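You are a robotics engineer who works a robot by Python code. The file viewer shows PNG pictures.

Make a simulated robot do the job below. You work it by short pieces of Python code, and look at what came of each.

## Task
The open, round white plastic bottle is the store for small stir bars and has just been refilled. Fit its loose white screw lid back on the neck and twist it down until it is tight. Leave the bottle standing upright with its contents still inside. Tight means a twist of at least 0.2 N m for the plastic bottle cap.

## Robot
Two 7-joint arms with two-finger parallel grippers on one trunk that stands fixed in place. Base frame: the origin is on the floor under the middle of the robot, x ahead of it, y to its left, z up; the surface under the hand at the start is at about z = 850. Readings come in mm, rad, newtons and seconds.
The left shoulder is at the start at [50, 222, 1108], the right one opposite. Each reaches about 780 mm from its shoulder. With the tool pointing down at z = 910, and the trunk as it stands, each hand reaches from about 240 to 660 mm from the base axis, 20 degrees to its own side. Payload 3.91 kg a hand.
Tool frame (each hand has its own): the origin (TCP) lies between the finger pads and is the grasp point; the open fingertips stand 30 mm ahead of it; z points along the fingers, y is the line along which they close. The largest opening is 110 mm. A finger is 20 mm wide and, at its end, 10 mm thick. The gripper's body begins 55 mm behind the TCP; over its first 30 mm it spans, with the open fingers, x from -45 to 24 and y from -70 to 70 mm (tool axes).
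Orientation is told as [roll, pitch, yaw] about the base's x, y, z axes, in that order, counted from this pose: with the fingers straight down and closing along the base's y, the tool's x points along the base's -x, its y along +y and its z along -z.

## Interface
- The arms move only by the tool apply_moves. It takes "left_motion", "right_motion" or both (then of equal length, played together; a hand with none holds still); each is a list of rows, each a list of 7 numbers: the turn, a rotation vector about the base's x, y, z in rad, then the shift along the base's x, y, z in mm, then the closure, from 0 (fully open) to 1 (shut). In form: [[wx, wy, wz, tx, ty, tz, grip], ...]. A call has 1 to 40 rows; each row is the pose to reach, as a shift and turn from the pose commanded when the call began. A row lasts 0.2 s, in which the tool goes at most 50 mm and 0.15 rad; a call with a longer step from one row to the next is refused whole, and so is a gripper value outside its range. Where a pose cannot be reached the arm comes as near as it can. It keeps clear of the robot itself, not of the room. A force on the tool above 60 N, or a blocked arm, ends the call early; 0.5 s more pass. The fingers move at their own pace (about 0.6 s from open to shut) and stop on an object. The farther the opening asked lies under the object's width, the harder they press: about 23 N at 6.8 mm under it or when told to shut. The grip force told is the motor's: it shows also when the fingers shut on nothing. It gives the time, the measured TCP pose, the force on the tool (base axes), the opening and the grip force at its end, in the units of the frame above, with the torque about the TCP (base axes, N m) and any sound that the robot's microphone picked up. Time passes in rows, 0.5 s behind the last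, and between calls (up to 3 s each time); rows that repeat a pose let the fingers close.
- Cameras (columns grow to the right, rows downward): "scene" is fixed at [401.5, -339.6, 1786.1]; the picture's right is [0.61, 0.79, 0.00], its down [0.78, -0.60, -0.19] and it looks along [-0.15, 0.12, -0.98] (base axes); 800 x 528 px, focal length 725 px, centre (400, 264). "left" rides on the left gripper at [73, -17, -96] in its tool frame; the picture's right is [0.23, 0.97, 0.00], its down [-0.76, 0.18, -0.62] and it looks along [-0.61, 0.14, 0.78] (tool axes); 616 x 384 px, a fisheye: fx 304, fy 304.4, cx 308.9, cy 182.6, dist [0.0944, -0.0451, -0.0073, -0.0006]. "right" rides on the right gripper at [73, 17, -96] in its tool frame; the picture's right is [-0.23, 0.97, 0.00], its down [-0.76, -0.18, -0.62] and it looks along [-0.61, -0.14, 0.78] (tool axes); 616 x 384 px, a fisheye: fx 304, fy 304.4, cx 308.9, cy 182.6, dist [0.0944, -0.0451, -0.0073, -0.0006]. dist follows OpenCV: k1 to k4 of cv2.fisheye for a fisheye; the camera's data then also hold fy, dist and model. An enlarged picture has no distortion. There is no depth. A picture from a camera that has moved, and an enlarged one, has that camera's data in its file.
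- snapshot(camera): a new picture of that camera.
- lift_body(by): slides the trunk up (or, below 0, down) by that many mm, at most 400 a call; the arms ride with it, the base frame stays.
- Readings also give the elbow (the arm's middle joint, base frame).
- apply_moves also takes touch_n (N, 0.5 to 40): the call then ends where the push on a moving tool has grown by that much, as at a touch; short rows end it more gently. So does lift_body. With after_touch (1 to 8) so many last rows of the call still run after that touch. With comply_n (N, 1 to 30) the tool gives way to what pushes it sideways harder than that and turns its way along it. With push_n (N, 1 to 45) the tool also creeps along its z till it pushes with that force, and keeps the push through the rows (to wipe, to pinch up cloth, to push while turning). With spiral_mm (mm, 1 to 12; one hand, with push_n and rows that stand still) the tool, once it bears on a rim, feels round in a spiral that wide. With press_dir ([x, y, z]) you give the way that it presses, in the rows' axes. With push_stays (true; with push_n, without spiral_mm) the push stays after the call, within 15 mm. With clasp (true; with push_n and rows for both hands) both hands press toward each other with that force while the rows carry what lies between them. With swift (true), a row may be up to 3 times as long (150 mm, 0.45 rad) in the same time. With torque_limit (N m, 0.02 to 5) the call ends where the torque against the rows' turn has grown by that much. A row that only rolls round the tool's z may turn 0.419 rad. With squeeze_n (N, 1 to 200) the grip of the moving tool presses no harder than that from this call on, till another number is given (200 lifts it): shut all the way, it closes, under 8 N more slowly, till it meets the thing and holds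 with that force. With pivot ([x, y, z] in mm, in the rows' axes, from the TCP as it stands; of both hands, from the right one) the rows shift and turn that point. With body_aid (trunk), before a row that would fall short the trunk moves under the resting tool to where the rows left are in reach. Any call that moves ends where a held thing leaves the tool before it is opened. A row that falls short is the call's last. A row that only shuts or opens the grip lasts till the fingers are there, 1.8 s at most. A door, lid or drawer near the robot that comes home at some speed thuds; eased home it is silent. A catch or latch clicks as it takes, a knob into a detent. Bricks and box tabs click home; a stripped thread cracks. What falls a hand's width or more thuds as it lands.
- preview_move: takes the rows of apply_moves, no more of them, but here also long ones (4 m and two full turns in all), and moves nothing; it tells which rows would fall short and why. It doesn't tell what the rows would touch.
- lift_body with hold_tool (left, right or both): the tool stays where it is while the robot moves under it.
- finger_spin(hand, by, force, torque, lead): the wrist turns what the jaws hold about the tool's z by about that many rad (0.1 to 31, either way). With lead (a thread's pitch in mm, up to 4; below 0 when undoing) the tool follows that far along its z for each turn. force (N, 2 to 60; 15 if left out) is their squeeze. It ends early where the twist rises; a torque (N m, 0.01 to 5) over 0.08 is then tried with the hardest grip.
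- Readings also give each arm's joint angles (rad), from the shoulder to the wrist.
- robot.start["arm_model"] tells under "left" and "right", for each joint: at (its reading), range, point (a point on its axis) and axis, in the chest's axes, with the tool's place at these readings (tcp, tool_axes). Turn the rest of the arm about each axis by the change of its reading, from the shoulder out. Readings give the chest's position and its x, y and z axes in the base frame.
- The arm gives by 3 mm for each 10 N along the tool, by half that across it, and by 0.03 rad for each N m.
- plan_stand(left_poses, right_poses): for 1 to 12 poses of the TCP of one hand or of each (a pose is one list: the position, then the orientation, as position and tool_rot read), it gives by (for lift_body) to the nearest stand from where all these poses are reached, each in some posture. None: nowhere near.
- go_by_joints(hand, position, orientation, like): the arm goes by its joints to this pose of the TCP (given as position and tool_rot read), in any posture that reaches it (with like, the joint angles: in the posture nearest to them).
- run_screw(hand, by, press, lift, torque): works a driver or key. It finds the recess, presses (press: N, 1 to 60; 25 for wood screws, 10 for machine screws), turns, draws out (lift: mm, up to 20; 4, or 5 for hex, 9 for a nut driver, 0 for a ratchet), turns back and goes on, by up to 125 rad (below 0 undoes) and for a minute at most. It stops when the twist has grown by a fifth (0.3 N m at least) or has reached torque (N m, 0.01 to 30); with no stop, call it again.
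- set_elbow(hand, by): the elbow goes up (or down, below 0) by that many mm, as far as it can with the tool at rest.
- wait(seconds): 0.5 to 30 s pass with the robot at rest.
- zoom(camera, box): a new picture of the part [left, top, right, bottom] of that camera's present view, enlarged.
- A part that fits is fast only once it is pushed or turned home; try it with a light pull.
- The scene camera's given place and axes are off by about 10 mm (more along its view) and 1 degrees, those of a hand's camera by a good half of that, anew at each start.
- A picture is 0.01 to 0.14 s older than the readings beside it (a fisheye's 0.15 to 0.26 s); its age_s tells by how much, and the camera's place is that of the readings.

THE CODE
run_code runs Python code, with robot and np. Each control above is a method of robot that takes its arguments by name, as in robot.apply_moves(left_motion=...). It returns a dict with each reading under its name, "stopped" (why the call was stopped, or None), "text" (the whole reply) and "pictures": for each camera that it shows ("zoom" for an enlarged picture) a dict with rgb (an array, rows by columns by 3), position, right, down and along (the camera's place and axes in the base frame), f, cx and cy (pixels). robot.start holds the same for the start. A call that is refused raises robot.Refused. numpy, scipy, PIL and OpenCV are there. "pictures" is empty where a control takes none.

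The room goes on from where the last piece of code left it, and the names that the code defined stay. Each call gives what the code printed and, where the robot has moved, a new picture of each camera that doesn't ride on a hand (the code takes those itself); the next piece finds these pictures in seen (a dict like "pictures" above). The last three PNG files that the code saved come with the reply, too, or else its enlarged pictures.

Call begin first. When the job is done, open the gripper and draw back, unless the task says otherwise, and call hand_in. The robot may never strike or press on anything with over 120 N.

Request:
begin()

```text
The code runs in /workdir/runs/start0.
time_s: 0.0
left_position: [338.7, -38.7, 1205.7]
left_tool_rot: [-0.003, -0.001, 0.002]
left_ft_force: [-0.3, 1.0, 0.8]
left_moment: [0.0, -0.03, -0.02]
left_gripper_width: 110.2
left_grasp_force: 0.0
left_joint angles: [2.133, 0.056, -1.265, 1.339, -1.054, 1.979, -1.658]
left_elbow: [302.4, 220.9, 1273.2]
right_position: [263.0, -305.8, 1270.2]
right_tool_rot: [-0.001, 0.001, -0.001]
right_ft_force: [0.3, -1.0, -0.7]
right_moment: [0.02, -0.03, -0.02]
right_gripper_width: 110.0
right_grasp_force: 0.1
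right_joint angles: [0.119, 2.346, 0.602, 1.676, -0.609, 2.011, -2.597]
right_elbow: [41.4, -427.5, 1325.0]
trunk travel left (down, up): [-350.0, 132.0]
chest position: [0.0, 0.1, 1108.5]
chest axes: [[1.0, 0.0, 0.0], [0.0, 1.0, 0.0], [0.0, 0.0, 1.0]]
at 0 s; pictures: scene
```

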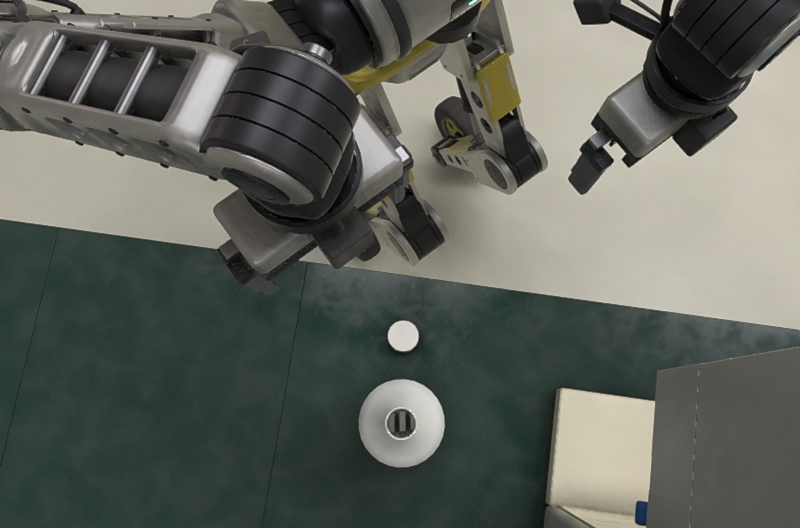

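```python
import numpy as np, cv2
from PIL import Image
print({k:v for k,v in robot.start.items() if k not in('pictures','text')})
def save(p,name): Image.fromarray(np.asarray(p['rgb']).astype(np.uint8)).save(name)
def info(p): return {k:v for k,v in p.items() if k!='rgb'}
print(info(robot.start['pictures']['scene']))
l=robot.snapshot(camera='left'); r=robot.snapshot(camera='right')
print(l['text'])
L0=l['pictures']['left'];R0=r['pictures']['right']
save(L0,'l.png');save(R0,'r.png');print(info(L0),info(R0))
z=robot.zoom(camera='scene',box=[320,300,500,480]);Z0=z['pictures']['zoom'];save(Z0,'z.png');print(info(Z0))
```

```text
{'stopped': None, 'time_s': 0.0, 'left_position': [338.7, -38.7, 1205.7], 'left_tool_rot': [-0.003, -0.001, 0.002], 'left_ft_force': [-0.3, 1.0, 0.8], 'left_moment': [0.0, -0.03, -0.02], 'left_gripper_width': 110.2, 'left_grasp_force': 0.0, 'left_joint angles': [2.133, 0.056, -1.265, 1.339, -1.054, 1.979, -1.658], 'left_elbow': [302.4, 220.9, 1273.2], 'right_position': [263.0, -305.8, 1270.2], 'right_tool_rot': [-0.001, 0.001, -0.001], 'right_ft_force': [0.3, -1.0, -0.7], 'right_moment': [0.02, -0.03, -0.02], 'right_gripper_width': 110.0, 'right_grasp_force': 0.1, 'right_joint angles': [0.119, 2.346, 0.602, 1.676, -0.609, 2.011, -2.597], 'right_elbow': [41.4, -427.5, 1325.0], 'trunk travel left (down, up)': [-350.0, 132.0], 'chest position': [0.0, 0.1, 1108.5], 'chest axes': [[1.0, 0.0, 0.0], [0.0, 1.0, 0.0], [0.0, 0.0, 1.0]], 'arm_model': {'left': {'at': [2.13367, 0.0562, -1.26501, 1.33884, -1.05418, 1.97903, -1.65859], 'range': [[-1.15192, 2.96706], [-0.40143, 2.56563], [-2.56563, 2.56563], [0.03491, 2.51327], [-2.86234, 2.86234], [-2.00713, 2.00713], [-3.00197, 3.00197]], 'point': [[50.0, 157.8, 0.0], [50.0, 222.2, 0.0], [125.4, 227.3, 47.6], [299.0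, 219.9, 164.2], [323.5, 141.2, 210.0], [339.5, -37.8, 287.9], [339.6, -37.8, 232.9]], 'axis': [[0.0, -1.0, 0.0], [-0.5336, 0.0, 0.8457], [-0.8444, -0.0561, -0.5328], [0.5232, -0.3005, -0.7975], [-0.0819, 0.9137, -0.398], [0.996, 0.0895, 0.0004], [-0.0005, 0.001, 1.0]], 'slides': [False, False, False, False, False, False, False], 'tcp': [339.6, -38.0, 97.9], 'tool_axes': [[-1.0, -0.0017, -0.0005], [-0.0017, 1.0, -0.001], [0.0005, -0.001, -1.0]]}, 'right': {'at': [0.11938, 2.34485, 0.60249, 1.67534, -0.60842, 2.00992, -2.59722], 'range': [[-1.15192, 2.96706], [-0.40143, 2.56563], [-2.56563, 2.56563], [0.03491, 2.51327], [-2.86234, 2.86234], [-2.00713, 2.00713], [-3.00197, 3.00197]], 'point': [[50.0, -157.8, 0.0], [50.0, -222.2, 0.0], [42.6, -286.1, 62.0], [40.6, -427.1, 216.6], [111.9, -397.3, 270.6], [263.6, -305.6, 353.9], [263.6, -305.6, 298.9]], 'axis': [[0.0, -1.0, 0.0], [-0.9929, 0.0, -0.1192], [-0.0833, -0.7151, 0.6941], [-0.6328, 0.576, 0.5175], [0.7743, 0.4686, 0.4253], [-0.5178, 0.8555, 0.0001], [0.0, 0.0002, -1.0]], 'slides': [False, False, False, False, False, False, False], 'tcp': [263.6, -305.5, 163.9], 'tool_axes': [[-1.0, 0.0001, 0.0], [0.0001, 1.0, 0.0002], [0.0, 0.0002, -1.0]]}}}
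{'position': array([ 401.5, -339.6, 1786.1]), 'right': array([0.607 , 0.7947, 0.    ]), 'down': array([ 0.7802, -0.5958, -0.1906]), 'along': array([-0.1515,  0.1157, -0.9817]), 'f': 725.3, 'cx': 400.0, 'cy': 264.0, 'age_s': 0.038}
taken
{'position': array([ 266.4,  -55.1, 1302.1]), 'right': array([-0.2303,  0.9732, -0.001 ]), 'down': array([0.7618, 0.1809, 0.6221]), 'along': array([ 0.6055,  0.1425, -0.7829]), 'f': 304.0, 'cx': 308.9, 'cy': 182.6, 'fy': 304.4, 'dist': array([ 0.0944, -0.0451, -0.0073, -0.0006]), 'model': 'fisheye', 'age_s': 0.164} {'position': array([ 192.6, -287.1, 1367.7]), 'right': array([2.275e-01, 9.737e-01, 9.000e-04]), 'down': array([ 0.7613, -0.1785,  0.6234]), 'along': array([ 0.6072, -0.1412, -0.7819]), 'f': 304.0, 'cx': 308.9, 'cy': 182.6, 'fy': 304.4, 'dist': array([ 0.0944, -0.0451, -0.0073, -0.0006]), 'model': 'fisheye', 'age_s': 0.202}
{'position': array([ 401.5, -339.6, 1786.1]), 'right': array([0.607 , 0.7947, 0.    ]), 'down': array([ 0.7802, -0.5958, -0.1906]), 'along': array([-0.1515,  0.1157, -0.9817]), 'f': 2127.6, 'cx': 370.7, 'cy': -105.6, 'age_s': 0.038}
at 0 s; pictures: l.png, r.png, z.png
```

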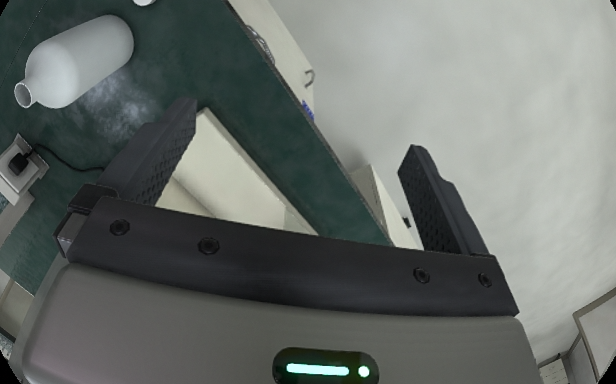

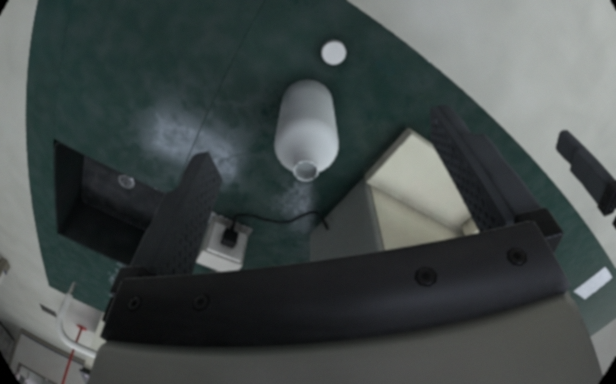

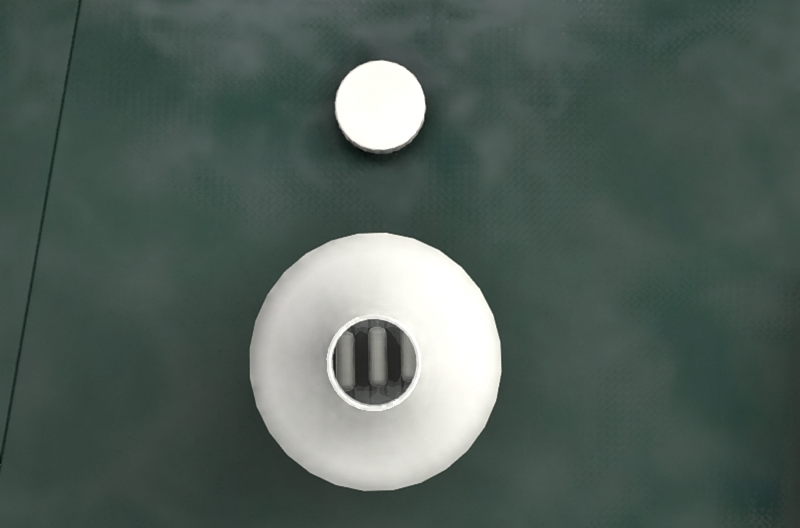

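```python
from scipy.spatial.transform import Rotation as Rot
def ray(p,u,v):
    if p.get('model')=='fisheye':
        K=np.array([[p['f'],0,p['cx']],[0,p['fy'],p['cy']],[0,0,1]])
        x,y=cv2.fisheye.undistortPoints(np.array([[[u,v]]],float),K,np.array(p['dist'],float))[0,0]
    else:
        x=(u-p['cx'])/p['f'];y=(v-p['cy'])/p.get('fy',p['f'])
    d=np.array(p['along'])+x*np.array(p['right'])+y*np.array(p['down'])
    return np.array(p['position'],float),d/np.linalg.norm(d)
def proj(p,X):
    X=np.atleast_2d(X).astype(float)-np.array(p['position'])
    c=np.stack([X@np.array(p['right']),X@np.array(p['down']),X@np.array(p['along'])],1)
    if p.get('model')=='fisheye':
        r=np.hypot(c[:,0],c[:,1]);th=np.arctan2(r,c[:,2]);k=p['dist']
        td=th*(1+k[0]*th**2+k[1]*th**4+k[2]*th**6+k[3]*th**8)
        s=td/np.maximum(r,1e-9)
        return np.stack([p['cx']+p['f']*s*c[:,0],p['cy']+p['fy']*s*c[:,1]],1)
    return np.stack([p['cx']+p['f']*c[:,0]/c[:,2],p['cy']+p.get('fy',p['f'])*c[:,1]/c[:,2]],1)
def tri(rs):
    A=np.zeros((3,3));b=np.zeros(3)
    for o,d in rs:
        M=np.eye(3)-np.outer(d,d);A+=M;b+=M@o
    X=np.linalg.solve(A,b)
    return X,[round(float(np.linalg.norm(np.cross(X-o,d))),1) for o,d in rs]
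def onz(r,z):
    o,d=r;return o+d*(z-o[2])/d[2]
S0=robot.start['pictures']['scene']
print('mouth',tri([ray(S0,401.5,423.5),ray(L0,22,93),ray(R0,305.5,170.5)]))
print('mouth',tri([ray(L0,22,93),ray(R0,305.5,170.5)]))
print('lid',tri([ray(S0,403,335),ray(R0,334,52)]))
print(onz(ray(S0,403,335),865),onz(ray(R0,334,52),865))
ZL=robot.zoom(camera='left',box=[0,0,170,130])['pictures']['zoom'];save(ZL,'zl.png')
ZR=robot.zoom(camera='right',box=[230,25,390,195])['pictures']['zoom'];save(ZR,'zr.png')
print(info(ZL),info(ZR))
```

```text
mouth (array([ 413.86900835, -347.25044285, 1053.74108293]), [3.6, 5.1, 4.3])
mouth (array([ 407.60697963, -341.62205562, 1061.09325792]), [2.7, 2.7])
lid (array([ 333.19567432, -278.7954539 ,  839.98270393]), [3.4, 3.4])
[ 334.63814074 -283.74249622  865.        ] [ 326.94435615 -275.92836836  865.        ]
{'position': array([ 266.4,  -55.1, 1302.1]), 'right': array([-0.2303,  0.9732, -0.001 ]), 'down': array([0.7618, 0.1809, 0.6221]), 'along': array([ 0.6055,  0.1425, -0.7829]), 'f': 314.2, 'cx': 673.5, 'cy': 673.5, 'age_s': 0.164} {'position': array([ 192.6, -287.1, 1367.7]), 'right': array([2.275e-01, 9.737e-01, 9.000e-04]), 'down': array([ 0.7613, -0.1785,  0.6234]), 'along': array([ 0.6072, -0.1412, -0.7819]), 'f': 1012.3, 'cx': 303.8, 'cy': 573.7, 'age_s': 0.202}
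at 0 s; pictures: zl.png, zr.png
```

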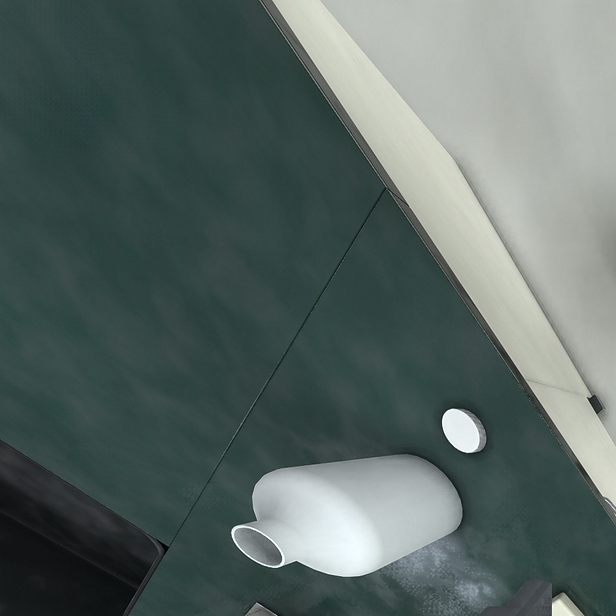

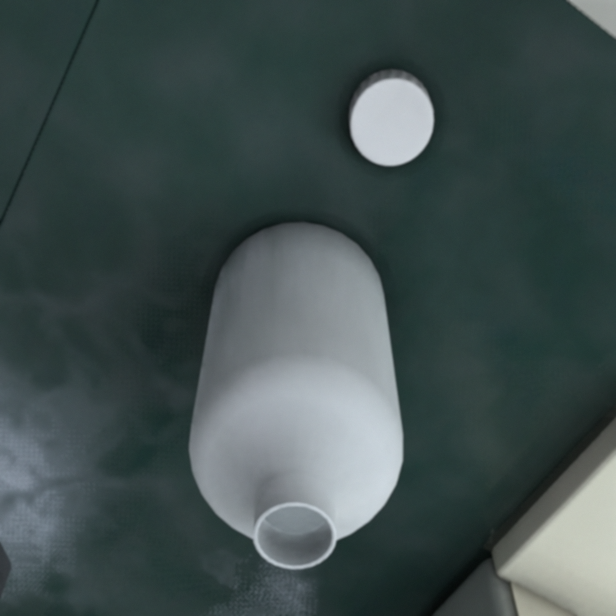

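```python
print('cream corner',tri([ray(S0,558,388),ray(L0,205,108),ray(R0,411,128)]))
print('cream 2',tri([ray(S0,546,504),ray(R0,366,180)]))
for z in (950,1050,1150,1250,1300): print(z,onz(ray(S0,657,370),z).round(),onz(ray(S0,800,346),z).round(),onz(ray(S0,648,528),z).round())
print('edge',onz(ray(S0,0,220),850),onz(ray(S0,800,330),850))
R_down=np.diag([-1.,1,-1])
def rpy2R(rpy): return Rot.from_euler('xyz',rpy).as_matrix()@R_down
def R2rpy(R): return Rot.from_matrix(R@R_down.T).as_euler('xyz')
def Rside(az,tilt,camup=True):
    z=np.array([np.cos(az)*np.cos(tilt),np.sin(az)*np.cos(tilt),-np.sin(tilt)])
    x=np.array([0,0,1.])-z*z[2];x/=np.linalg.norm(x)
    if not camup:x=-x
    return np.stack([x,np.cross(z,x),z],1)
for az in (-30,-45,-60,-75):
  for tilt in (0,15,30):
    R=Rside(np.radians(az),np.radians(tilt))
    try:
        o=robot.plan_stand(left_poses=[[410,-343,945,*R2rpy(R)]],right_poses=[[410,-343,1055,0,0,0],[410,-343,1120,0,0,0],[330,-279,865,0,0,0]])
        print(az,tilt,o['text'])
    except Exception as e: print(az,tilt,e)
```

```text
cream corner (array([ 498.47408887, -166.71244275,  866.91088062]), [7.3, 6.5, 8.7])
cream 2 (array([ 603.69016598, -264.38442277,  864.35730087]), [5.9, 5.9])
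950 [549. -83. 950.] [628.  66. 950.] [ 672. -204.  950.]
1050 [ 531. -113. 1050.] [ 601.   17. 1050.] [ 640. -220. 1050.]
1150 [ 513. -144. 1150.] [ 574.  -31. 1150.] [ 607. -236. 1150.]
1250 [ 496. -175. 1250.] [ 547.  -80. 1250.] [ 575. -253. 1250.]
1300 [ 487. -190. 1300.] [ 533. -104. 1300.] [ 559. -261. 1300.]
edge [-113.36752474 -615.98046502  850.        ] [639.73469541 128.671046   850.        ]
solution.py:74: UserWarning: Gimbal lock detected. Setting third angle to zero since it is not possible to uniquely determine all angles.
-30 0 by: None
-30 15 by: None
-30 30 by: None
-45 0 by: None
-45 15 by: None
-45 30 by: None
-60 0 by: -100.0
-60 15 by: -100.0
-60 30 by: 0.0
-75 0 by: -100.0
-75 15 by: -100.0
-75 30 by: 0.0
at 0 s; pictures: scene
```

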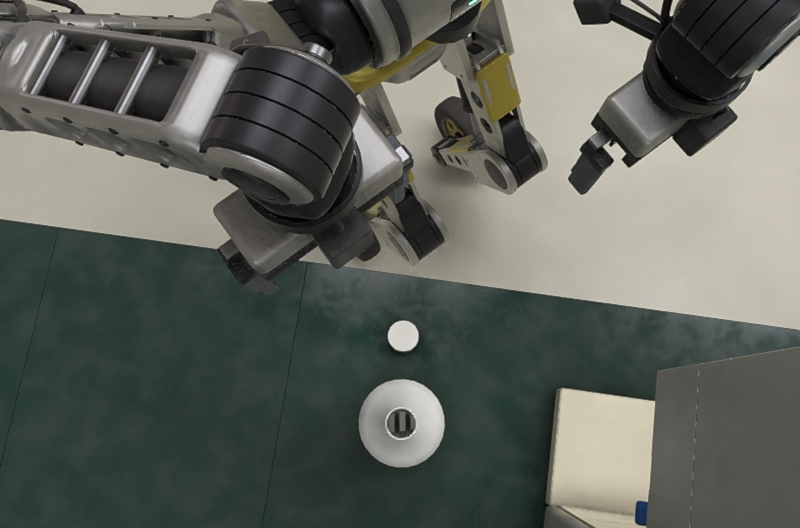

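```python
Z1=robot.zoom(camera='scene',box=[540,0,800,210])['pictures']['zoom']
img=np.ascontiguousarray(Z1['rgb']).copy()
T=np.array(robot.start['left_position']);R=rpy2R(robot.start['left_tool_rot'])
def line(img,p,A,B,c):
    q=proj(p,np.array([A,B]));cv2.line(img,tuple(q[0].round().astype(int)),tuple(q[1].round().astype(int)),c,1,cv2.LINE_AA)
line(img,Z1,T+R@[0,0,30],T+R@[0,0,-220],(255,0,0))
for zz in (0,-55,-100,-150,-200):
    line(img,Z1,T+R@[-80,0,zz],T+R@[80,0,zz],(0,255,0))
    line(img,Z1,T+R@[0,-70,zz],T+R@[0,70,zz],(0,128,255))
Image.fromarray(img).save('a.png')
Z2=robot.zoom(camera='scene',box=[180,100,440,310])['pictures']['zoom']
img=np.ascontiguousarray(Z2['rgb']).copy()
T=np.array(robot.start['right_position']);R=rpy2R(robot.start['right_tool_rot'])
line(img,Z2,T+R@[0,0,30],T+R@[0,0,-220],(255,0,0))
for zz in (0,-55,-100,-150,-200):
    line(img,Z2,T+R@[-80,0,zz],T+R@[80,0,zz],(0,255,0))
    line(img,Z2,T+R@[0,-70,zz],T+R@[0,70,zz],(0,128,255))
Image.fromarray(img).save('b.png')
```

```text
at 0 s; pictures: a.png, b.png
```

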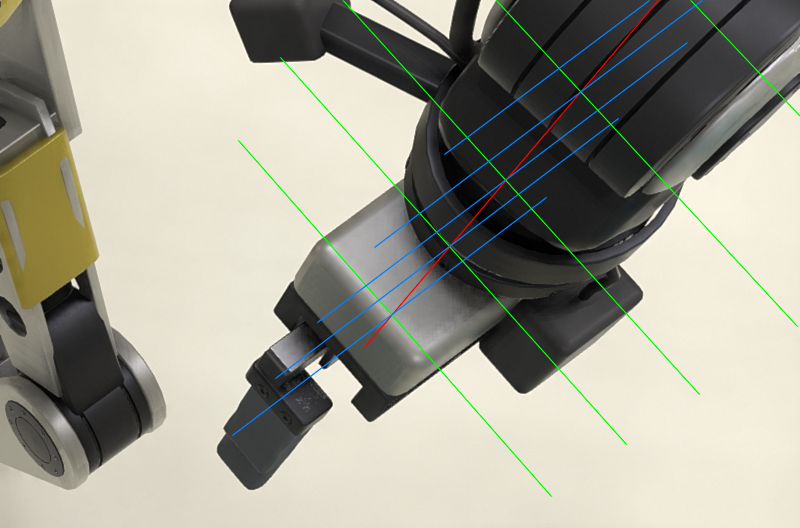

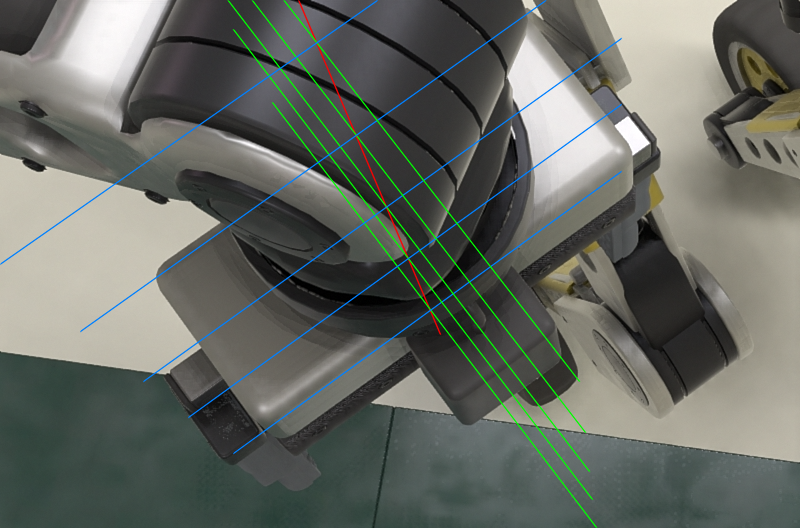

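```python
st=dict(robot.start)
grip={'left':0.0,'right':0.0}
def upd(o):
    global st
    st={**st,**{k:v for k,v in o.items()}}
    return o
def pose(h): return np.array(st[h+'_position'],float),rpy2R(st[h+'_tool_rot'])
def show(h):
    print(h,'pos',st[h+'_position'],'rot',st[h+'_tool_rot'],'F',st[h+'_ft_force'],'M',st[h+'_moment'],'w',st[h+'_gripper_width'],'gf',st[h+'_grasp_force'],'stop',st.get('stopped'))
    print('   q',st[h+'_joint angles'],'elbow',st[h+'_elbow'])
def rows_to(h,P,R=None,g=None,step=25,astep=0.12,hold=0,rv=None):
    p0,R0_=pose(h)
    d=np.array(P,float)-p0
    w=np.zeros(3) if R is None else Rot.from_matrix(R@R0_.T).as_rotvec()
    if rv is not None: w=np.array(rv,float)
    n=max(1,int(np.ceil(max(np.linalg.norm(d)/step,np.linalg.norm(w)/astep))))
    g=grip[h] if g is None else g
    rows=[[*(w*(i+1)/n),*(d*(i+1)/n),g] for i in range(n)]
    rows+= [rows[-1]]*hold
    return [[float(x) for x in r] for r in rows]
def move(h,P,R=None,g=None,step=25,astep=0.12,hold=0,rv=None,**kw):
    rows=rows_to(h,P,R,g,step,astep,hold,rv)
    assert len(rows)<=40,len(rows)
    o=upd(robot.apply_moves(**{h+'_motion':rows},**kw))
    if g is not None: grip[h]=g
    if o['stopped']: print('STOP',o['stopped'])
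    return o
def prev(h,P,R=None,rv=None):
    print(robot.preview_move(**{h+'_motion':rows_to(h,P,R,rv=rv)})['text'])
def Ryaw(deg): return rpy2R([0,0,np.radians(deg)])
views=[]
def snap(h,name=None):
    p=robot.snapshot(camera=h)['pictures'][h]
    p['tcp'],p['R']=pose(h);p['hand']=h
    views.append(p)
    if name: save(p,name)
    return p
def zoomat(h,X,half=52,name=None,ref=None):
    ref=ref or views[-1]
    u,v=proj(ref,X)[0]
    u=np.clip(u,half,616-half);v=np.clip(v,half,384-half)
    z=robot.zoom(camera=h,box=[int(u-half),int(v-half),int(u+half),int(v+half)])['pictures']['zoom']
    z['tcp'],z['R']=pose(h);z['hand']=h
    if name: save(z,name)
    return z
o=upd(robot.lift_body(by=-100));print(o['text'])
prev('right',[380,-320,1170],Ryaw(-39))
```

```text
time_s: 1.8
left_position: [340.0, -39.8, 1106.9]
left_tool_rot: [-0.003, -0.001, 0.0]
left_ft_force: [0.2, 0.0, -0.4]
left_moment: [0.0, 0.05, -0.01]
left_gripper_width: 110.2
left_grasp_force: 0.1
left_joint angles: [2.133, 0.054, -1.262, 1.337, -1.056, 1.981, -1.658]
left_elbow: [298.6, 220.4, 1174.1]
right_position: [263.6, -304.9, 1171.7]
right_tool_rot: [-0.001, 0.001, -0.001]
right_ft_force: [0.4, 0.5, 0.0]
right_moment: [0.01, 0.03, 0.0]
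right_gripper_width: 110.0
right_grasp_force: 0.1
right_joint angles: [0.117, 2.346, 0.606, 1.674, -0.607, 2.012, -2.595]
right_elbow: [41.2, -424.8, 1226.4]
trunk travel left (down, up): [-250.0, 232.0]
chest position: [-0.4, -0.7, 1007.5]
chest axes: [[1.0, 0.0, 0.0001], [0.0, 1.0, 0.0], [-0.0001, 0.0, 1.0]]
every row is in reach
at 2 s; pictures: scene
```

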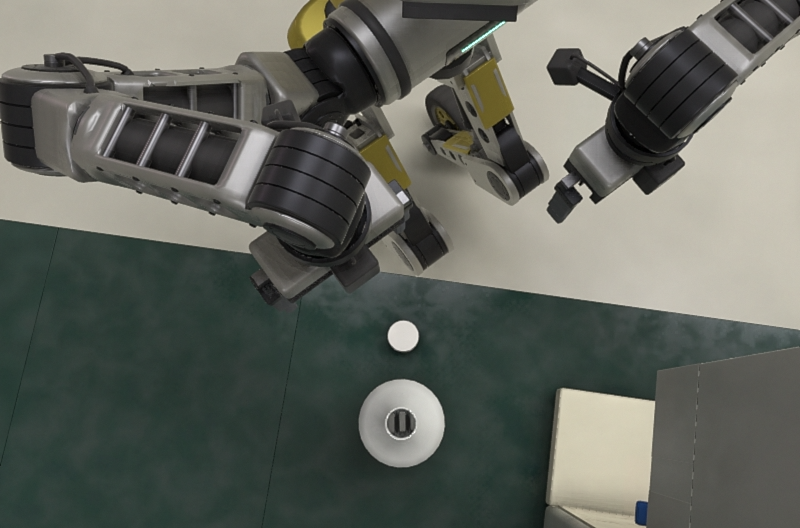

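```python
Mo=np.array([410,-343,1056.]);Li=np.array([330,-279,865.])
cal=[]
def calview(P,yaw,tag):
    move('right',P,Ryaw(yaw),hold=2);upd(robot.wait(seconds=0.5));show('right')
    p=snap('right',f'v{tag}.png')
    zm=zoomat('right',Mo,60,f'm{tag}.png')
    cal.append(dict(p=p,zm=zm))
    return p
p=calview([400,-335,1130],-39,0)
print(proj(p,[Mo,Li]))
```

```text
right pos [398.0, -335.2, 1130.5] rot [0.001, 0.0, -0.681] F [-0.1, -0.1, -0.3] M [0.02, 0.03, 0.0] w 110.0 gf 0.1 stop None
   q [-0.26, 2.485, 0.527, 1.351, -0.716, 1.812, -2.194] elbow [127.5, -395.3, 1238.4]
[[314.15443471 122.97077459]
 [289.56283634 -39.12129715]]
at 4 s; pictures: scene, v0.png, m0.png
```

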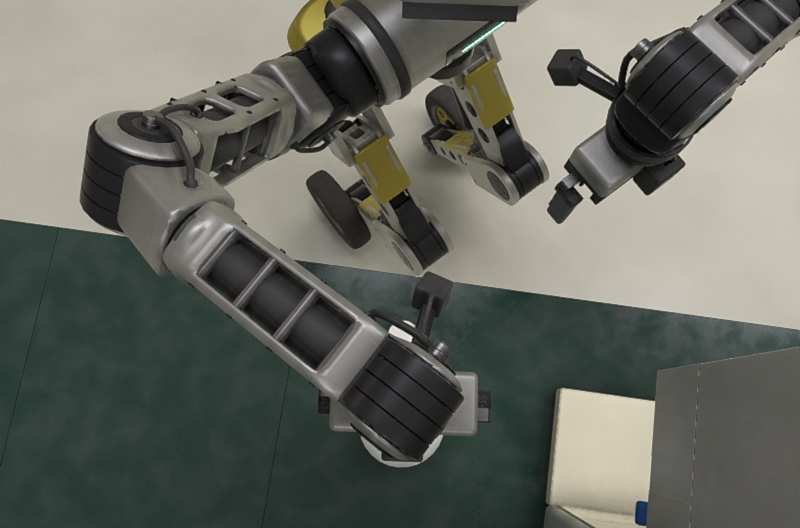

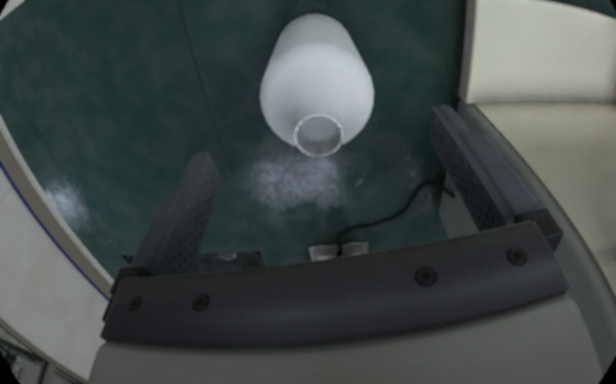

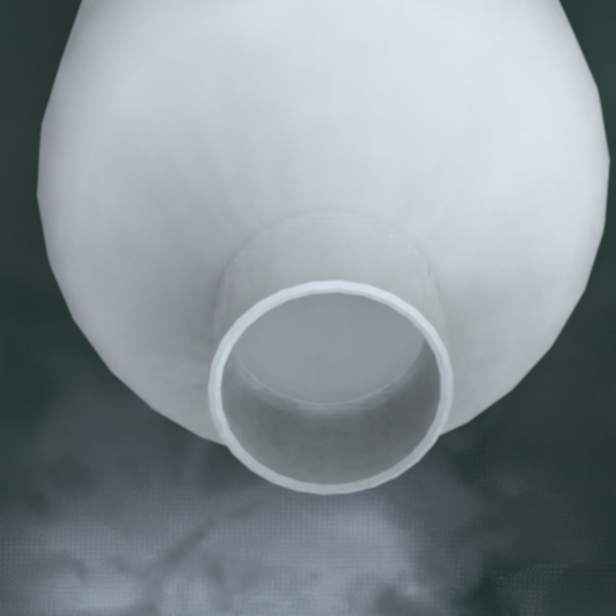

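```python
def calview2(P,dyaw,tag):
    p0,R0_=pose('right')
    yaw=np.degrees(st['right_tool_rot'][2])+dyaw
    move('right',P,rv=[0,0,np.radians(dyaw)],hold=2);upd(robot.wait(seconds=0.5));show('right')
    p=snap('right')
    zm=zoomat('right',Mo,60)
    d=dict(p=p,zm=zm)
    u,v=proj(p,Li)[0]
    if 20<u<596 and 20<v<230:
        d['zl']=zoomat('right',Li,52)
    cal.append(d)
    return p
calview2([412,-345,1115],-60,1)
calview2([412,-345,1115],-60,2)
calview2([412,-345,1115],-60,3)
Image.fromarray(np.vstack([np.hstack([c['p']['rgb'] for c in cal[:2]]),np.hstack([c['p']['rgb'] for c in cal[2:4]])])).save('a.png')
Image.fromarray(np.hstack([c['zm']['rgb'] for c in cal[1:4]])).save('b.png')
```

```text
right pos [414.0, -344.8, 1114.3] rot [0.001, -0.001, -1.727] F [-0.6, -0.1, 0.3] M [0.01, 0.0, 0.04] w 110.0 gf 0.0 stop None
   q [-0.316, 2.466, 0.536, 1.332, -0.756, 1.782, -1.168] elbow [140.5, -399.9, 1227.1]
right pos [411.2, -346.1, 1115.2] rot [-0.002, 0.001, -2.773] F [0.4, -0.2, 0.6] M [0.0, 0.01, 0.02] w 110.0 gf 0.0 stop None
   q [-0.304, 2.471, 0.518, 1.335, -0.744, 1.782, -0.127] elbow [139.8, -400.9, 1231.2]
right pos [412.5, -345.0, 1113.8] rot [-0.001, -0.003, 2.461] F [-0.2, -0.1, -0.3] M [0.0, 0.03, 0.05] w 110.0 gf 0.1 stop None
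   q [-0.302, 2.478, 0.51, 1.337, -0.735, 1.772, 0.92] elbow [137.8, -396.4, 1231.8]
at 13 s; pictures: scene, a.png, b.png
```

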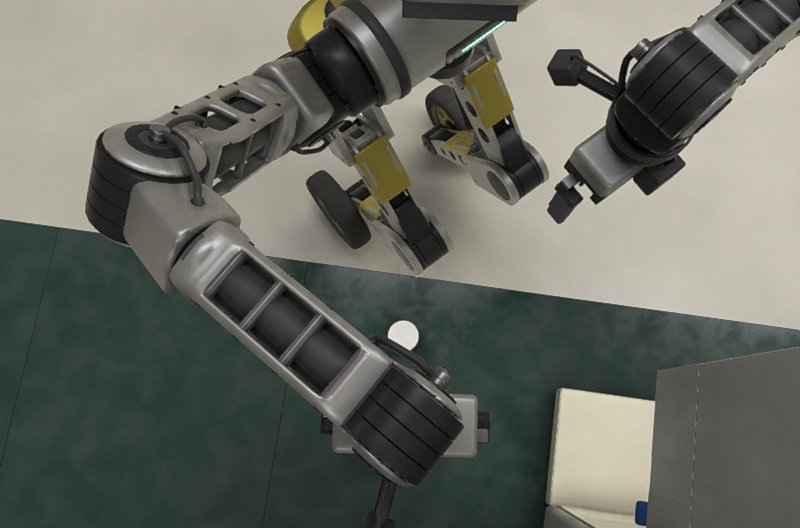

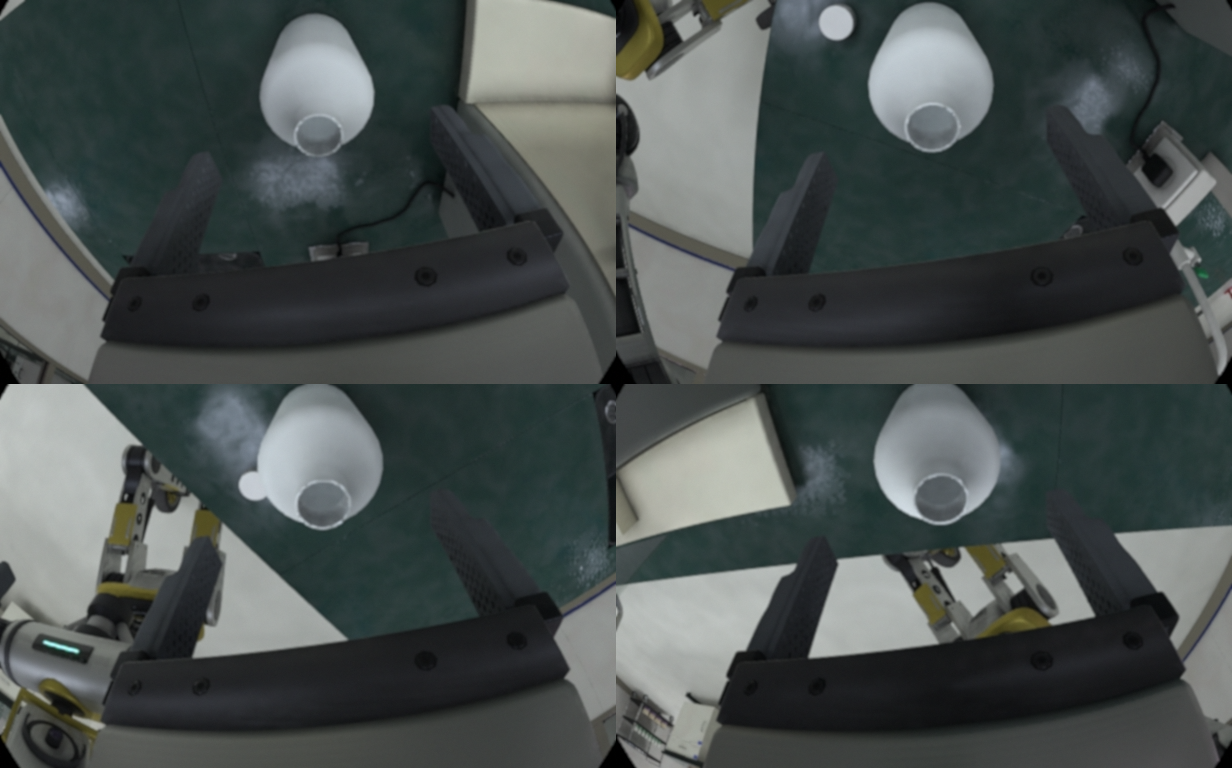

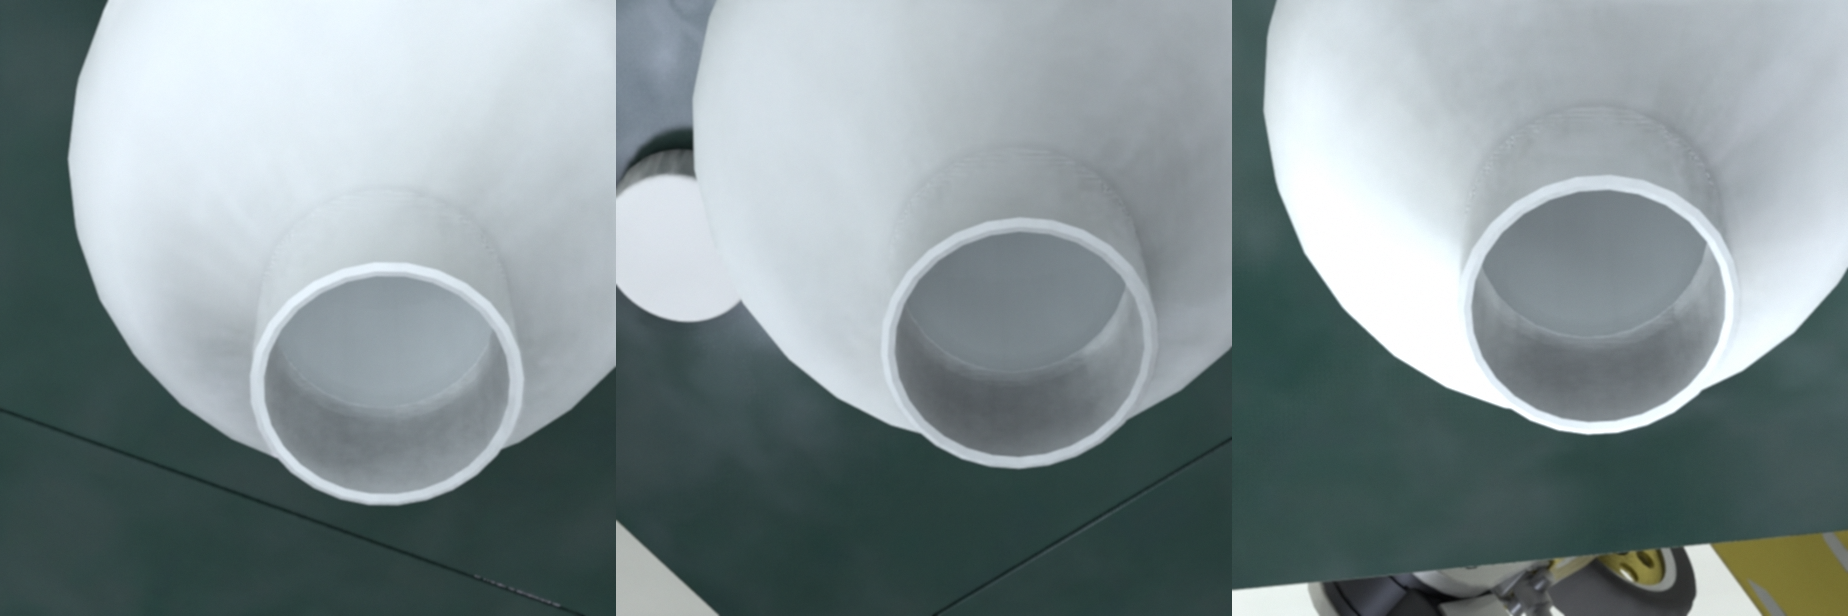

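```python
calview2([380,-340,1160],90,4)
calview2([320,-300,1130],60,5)
calview2([300,-255,1060],30,6)
calview2([305,-259,960],0,7)
Image.fromarray(np.vstack([np.hstack([c['p']['rgb'] for c in cal[4:6]]),np.hstack([c['p']['rgb'] for c in cal[6:8]])])).save('a.png')
Image.fromarray(np.hstack([c['zm']['rgb'] for c in cal[4:7]])).save('b.png')
print([i for i,c in enumerate(cal) if 'zl' in c])
zz=[c['zl']['rgb'] for c in cal if 'zl' in c];print([z.shape for z in zz])
while len(zz)<6: zz.append(zz[0]*0)
Image.fromarray(np.vstack([np.hstack(zz[:3]),np.hstack(zz[3:6])])).save('c.png')
```

```text
right pos [379.9, -340.1, 1160.1] rot [0.003, 0.005, -2.254] F [-0.4, 0.0, 0.3] M [-0.02, 0.0, 0.03] w 110.0 gf 0.1 stop None
   q [-0.335, 2.374, 0.826, 1.304, -0.866, 2.009, -0.517] elbow [136.3, -416.2, 1217.1]
right pos [320.0, -299.8, 1129.8] rot [0.002, -0.001, -1.206] F [0.1, 0.9, -0.8] M [-0.01, 0.01, 0.0] w 110.0 gf 0.1 stop None
   q [-0.15, 2.279, 0.777, 1.681, -0.754, 1.923, -1.328] elbow [97.2, -440.3, 1206.7]
right pos [299.2, -253.7, 1061.9] rot [-0.001, -0.004, -0.679] F [-0.3, 0.6, -0.2] M [0.01, 0.01, -0.01] w 110.0 gf 0.0 stop None
   q [-0.223, 2.194, 0.864, 1.997, -0.77, 1.756, -1.614] elbow [104.0, -456.3, 1187.4]
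right pos [306.1, -260.5, 959.6] rot [-0.001, -0.004, -0.679] F [0.2, 0.2, 0.6] M [0.01, -0.04, -0.02] w 110.0 gf 0.2 stop None
   q [-0.332, 2.08, 0.723, 2.224, -0.991, 1.534, -1.559] elbow [113.7, -474.0, 1150.5]
[2, 3, 4, 5, 6, 7]
[(616, 616, 3), (616, 616, 3), (616, 616, 3), (616, 616, 3), (616, 616, 3), (616, 616, 3)]
at 23 s; pictures: scene, a.png, b.png, c.png
```

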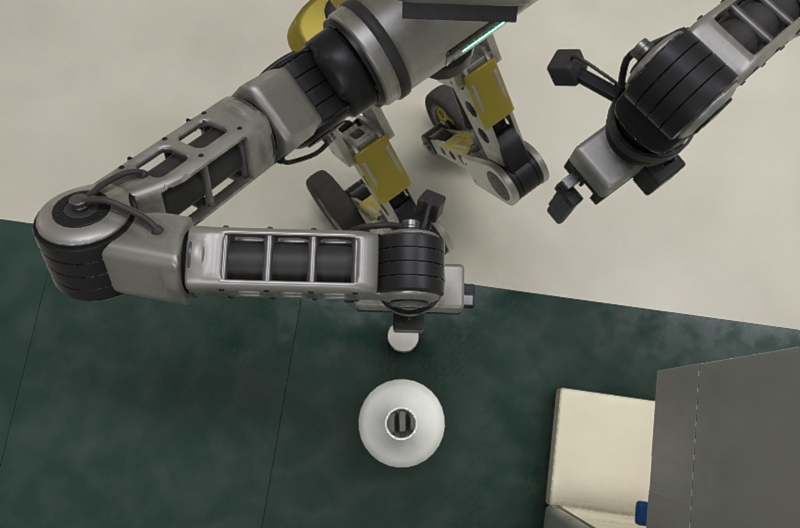

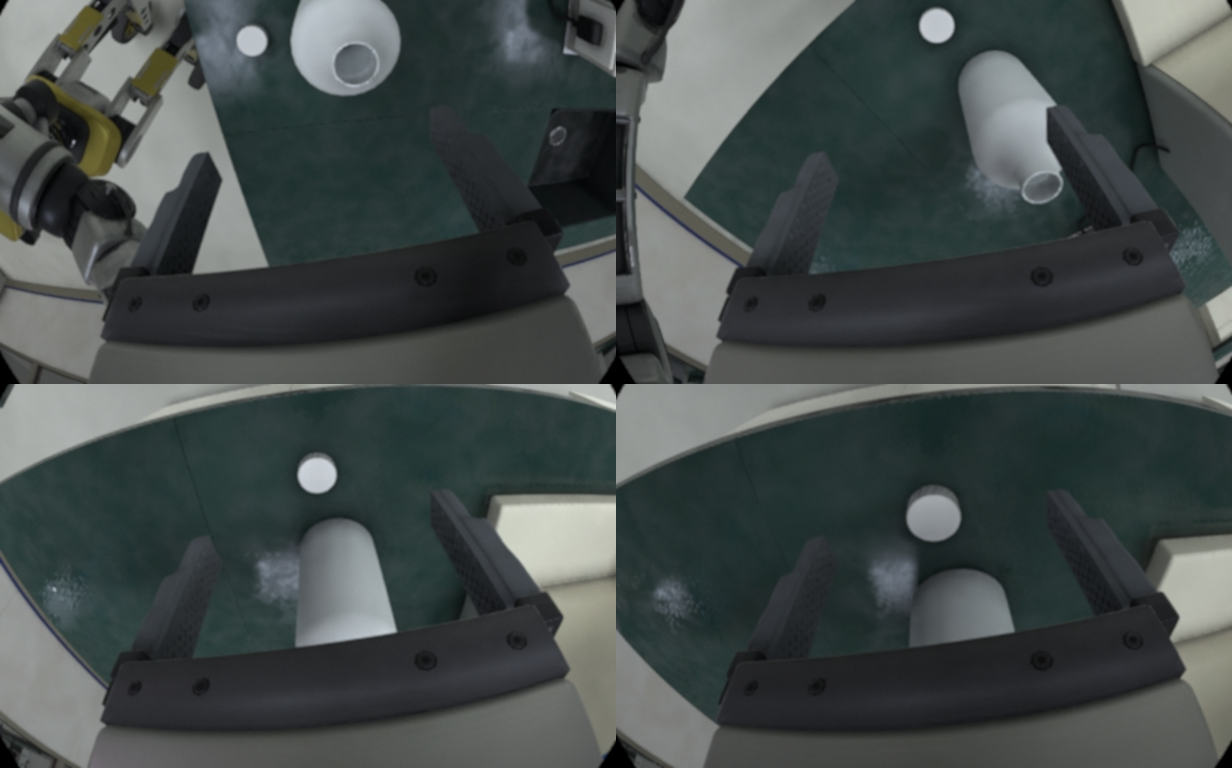

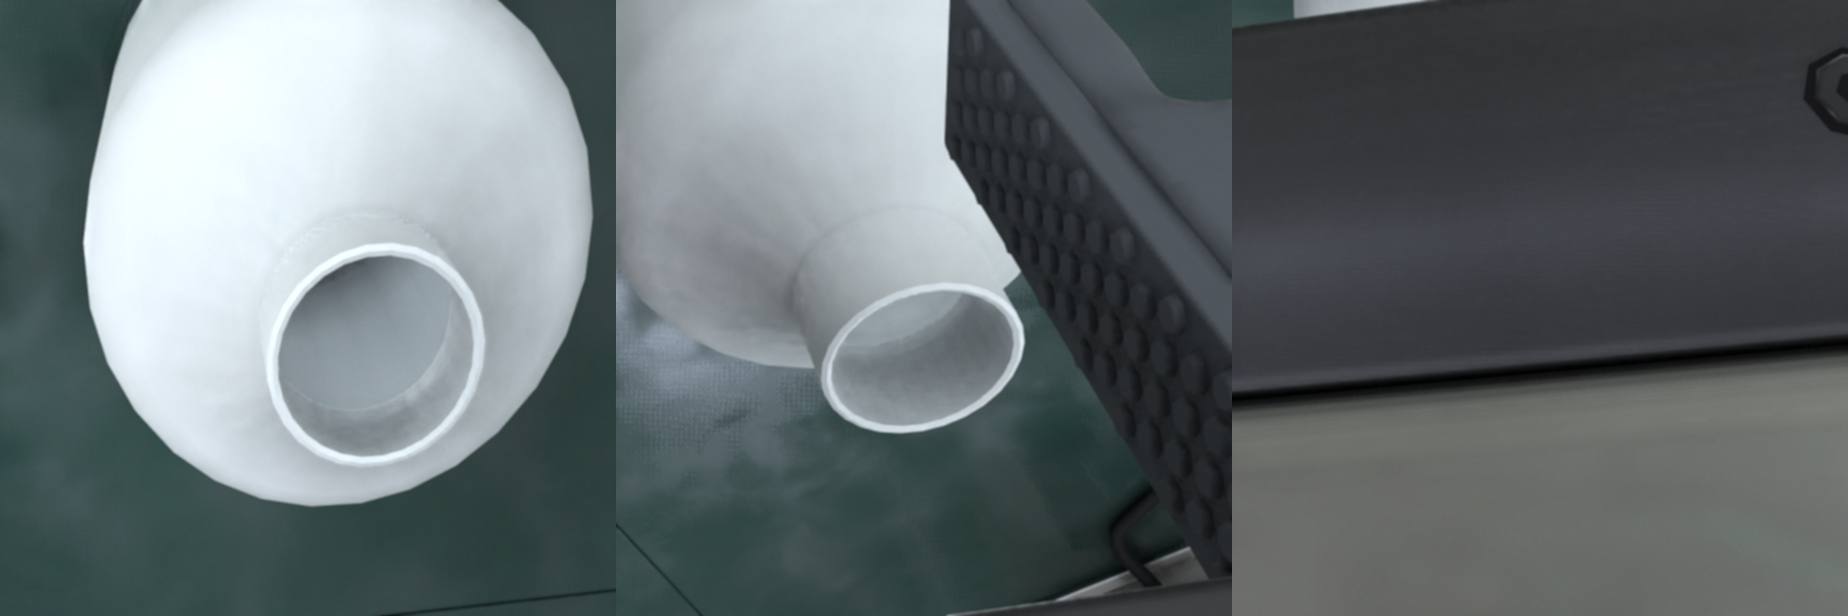

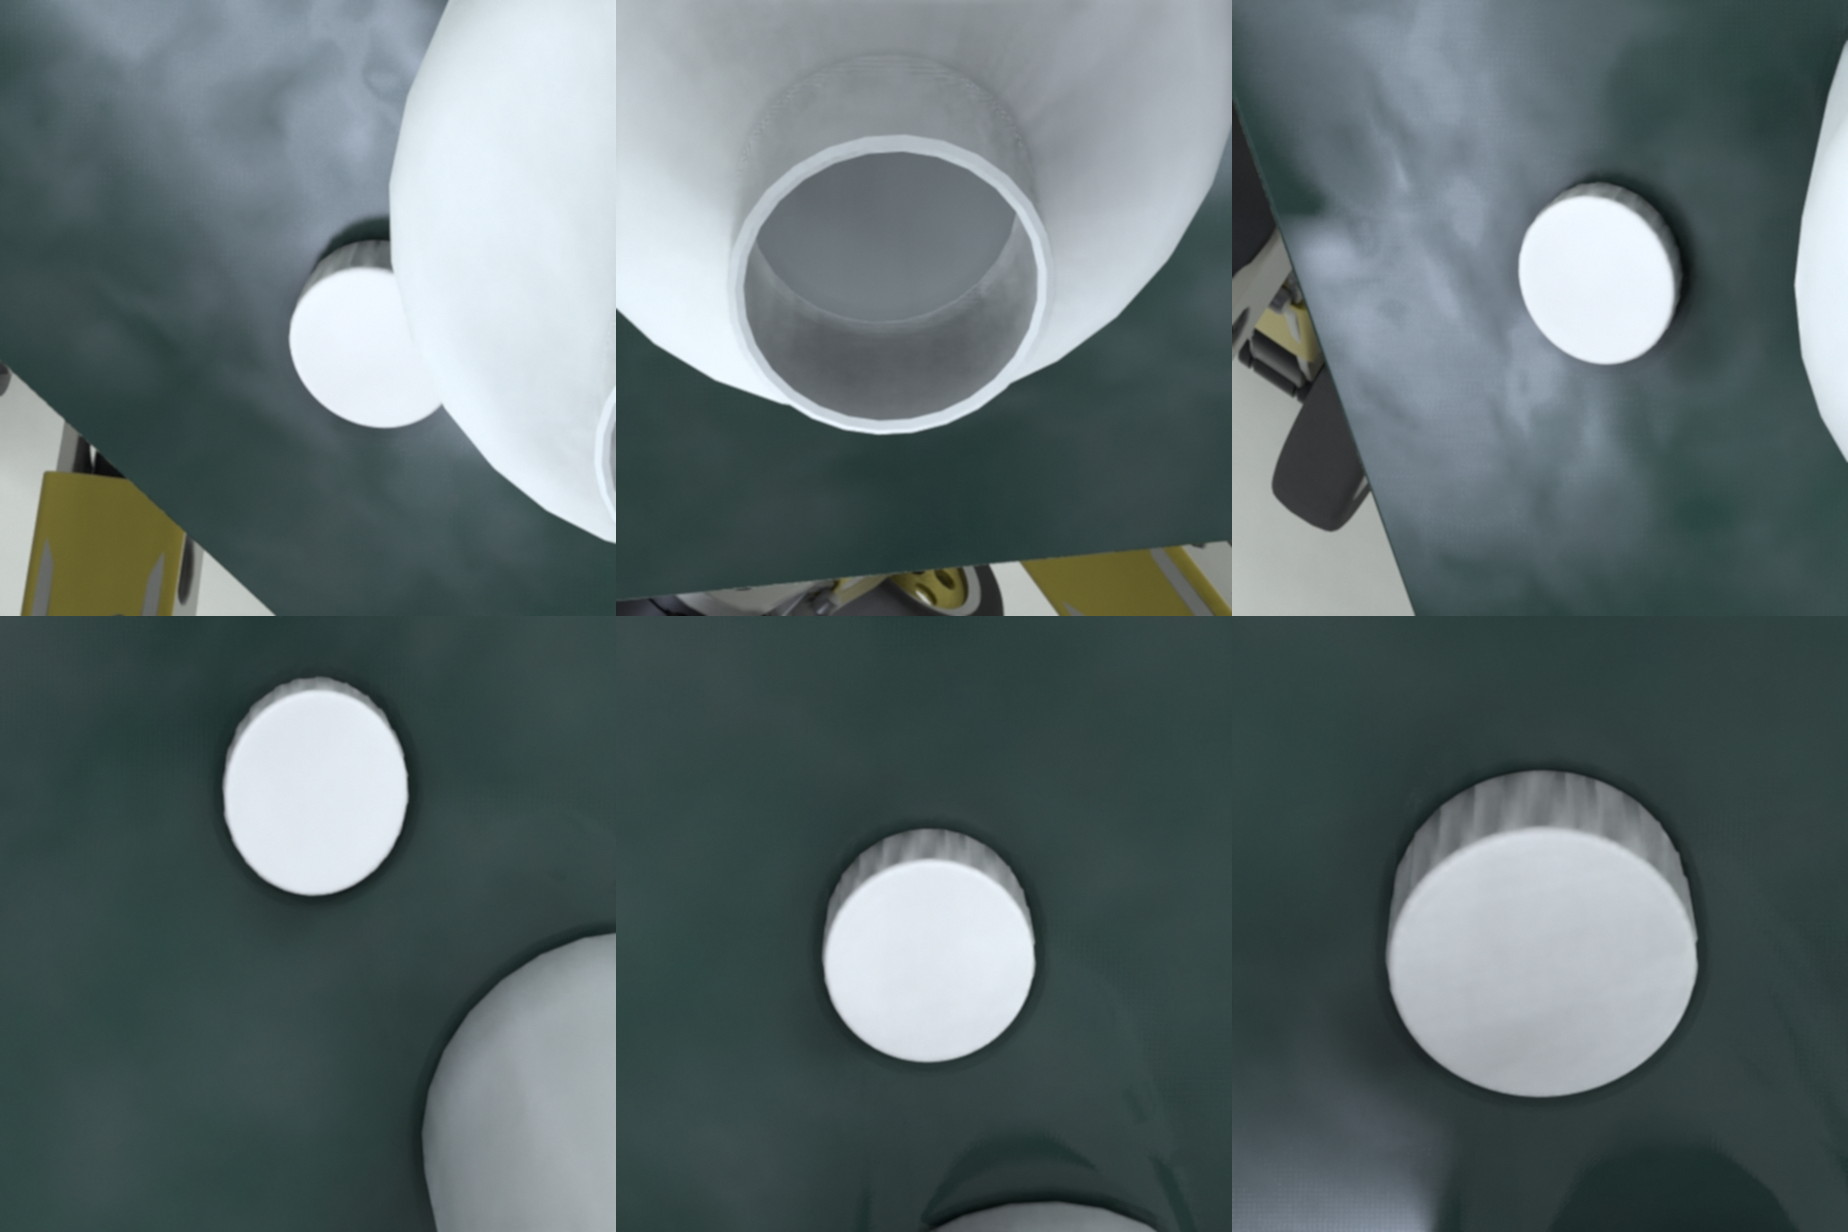

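```python
from scipy.ndimage import map_coordinates,gaussian_filter
from scipy.optimize import least_squares
def edgepts(z,bb,win=14,n=48,sign=+1,arc=None):
    g=gaussian_filter(np.asarray(z['rgb'],float).mean(2),1.0)
    cx,cy=(bb[0]+bb[2])/2,(bb[1]+bb[3])/2;a,b=(bb[2]-bb[0])/2,(bb[3]-bb[1])/2
    ang=np.radians(bb[4]) if len(bb)>4 else 0
    for it,w in enumerate((win,5)):
        pts=[]
        for t in np.linspace(0,2*np.pi,n,endpoint=False):
            Rm=np.array([[np.cos(ang),-np.sin(ang)],[np.sin(ang),np.cos(ang)]])
            p=np.array([cx,cy])+Rm@[a*np.cos(t),b*np.sin(t)]
            nn=Rm@[b*np.cos(t),a*np.sin(t)];nn/=np.linalg.norm(nn)
            s=np.arange(-w,w+.01,.25)
            v=map_coordinates(g,[p[1]+s*nn[1],p[0]+s*nn[0]],order=1)
            k=np.argmax(sign*np.gradient(v));pts.append(p+s[k]*nn)
        pts=np.array(pts,np.float32)
        (cx,cy),(A,B),an=cv2.fitEllipse(pts);a,b,ang=A/2,B/2,np.radians(an)
    return pts
mb={0:(222,293,441,485),1:(264,276,511,495),2:(279,231,528,457),3:(240,189,494,423),4:(277,255,474,457),5:(213,296,402,424,-17)}
lb={4:(287,195,444,364),5:(224,73,408,279),6:(207,243,418,446),7:(155,211,465,481)}
obs=[]
for i,b in mb.items(): obs.append(('m',i,cal[i]['zm'],edgepts(cal[i]['zm'],b,10,sign=1)))
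for i,b in lb.items(): obs.append(('l',i,cal[i]['zl'],edgepts(cal[i]['zl'],b,10,sign=-1)))
def corr(z,he,dp=np.zeros(3)):
    R=z['R'];dR=R@Rot.from_rotvec(he[3:6]).as_matrix()@R.T
    q=dict(z);q['position']=np.array(z['position'])+R@he[:3]+dp
    for k in('right','down','along'):q[k]=dR@np.array(z[k])
    return q
def circres(q,pts,C,r,nrm=np.array([0,0,1.])):
    d=np.array(q['along'])[None]+((pts[:,0]-q['cx'])/q['f'])[:,None]*np.array(q['right'])+((pts[:,1]-q['cy'])/q['f'])[:,None]*np.array(q['down'])
    o=np.array(q['position']);t=((C-o)@nrm)/(d@nrm)
    X=o+d*t[:,None]
    return np.linalg.norm(X-C,axis=1)-r
def res(x):
    he=x[:6];r=[]
    dp=x[14:].reshape(-1,3)
    for k,i,z,pts in obs:
        q=corr(z,he,dp[i])
        r.append(circres(q,pts,x[6:9],x[9])/0.4 if k=='m' else circres(q,pts,x[10:13],x[13])/0.6)
    r+= [he[:3]/4,he[3:]/0.012,dp.ravel()/0.6]
    return np.concatenate(r)
x0=np.r_[np.zeros(6),Mo,14.5,Li,19.5,np.zeros(3*len(cal))]
s=least_squares(res,x0,loss='soft_l1');x=s.x
np.set_printoptions(precision=3,suppress=True,linewidth=150)
cov=np.linalg.inv(s.jac.T@s.jac);sd=np.sqrt(np.diag(cov))
print('he',x[:6],sd[:6]);print('mouth',x[6:10],sd[6:10]);print('lid',x[10:14],sd[10:14]);print(x[14:].reshape(-1,3));print(np.std(s.fun))
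HE=x[:6].copy();Mo=x[6:9].copy();rm=x[9];Li=x[10:13].copy();rl=x[13]
ims=[]
for k,i,z,pts in obs:
    im=np.ascontiguousarray(z['rgb']).copy()
    for p in pts: cv2.circle(im,tuple(p.round().astype(int)),2,(255,0,0),-1)
    ims.append(cv2.resize(im,(308,308)))
Image.fromarray(np.vstack([np.hstack(ims[:5]),np.hstack(ims[5:])])).save('a.png')
```

```text
he [ 6.312 -3.008  0.096  0.005 -0.01  -0.   ] [1.049 0.766 3.999 0.002 0.003 0.005]
mouth [ 412.062 -348.561 1057.999   14.279] [0.348 0.373 4.066 0.095]
lid [ 327.68  -283.189  865.313   19.428] [0.532 0.381 4.214 0.092]
[[-0.054 -0.146  0.018]
 [-0.027 -0.479  0.398]
 [ 0.094  0.08  -0.093]
 [-0.207 -0.069 -0.264]
 [ 0.015  0.951 -0.076]
 [ 0.824  0.054  0.223]
 [-0.375  0.044 -0.249]
 [ 0.002 -0.101  0.082]]
0.24011868043205833
at 23 s; pictures: a.png
```

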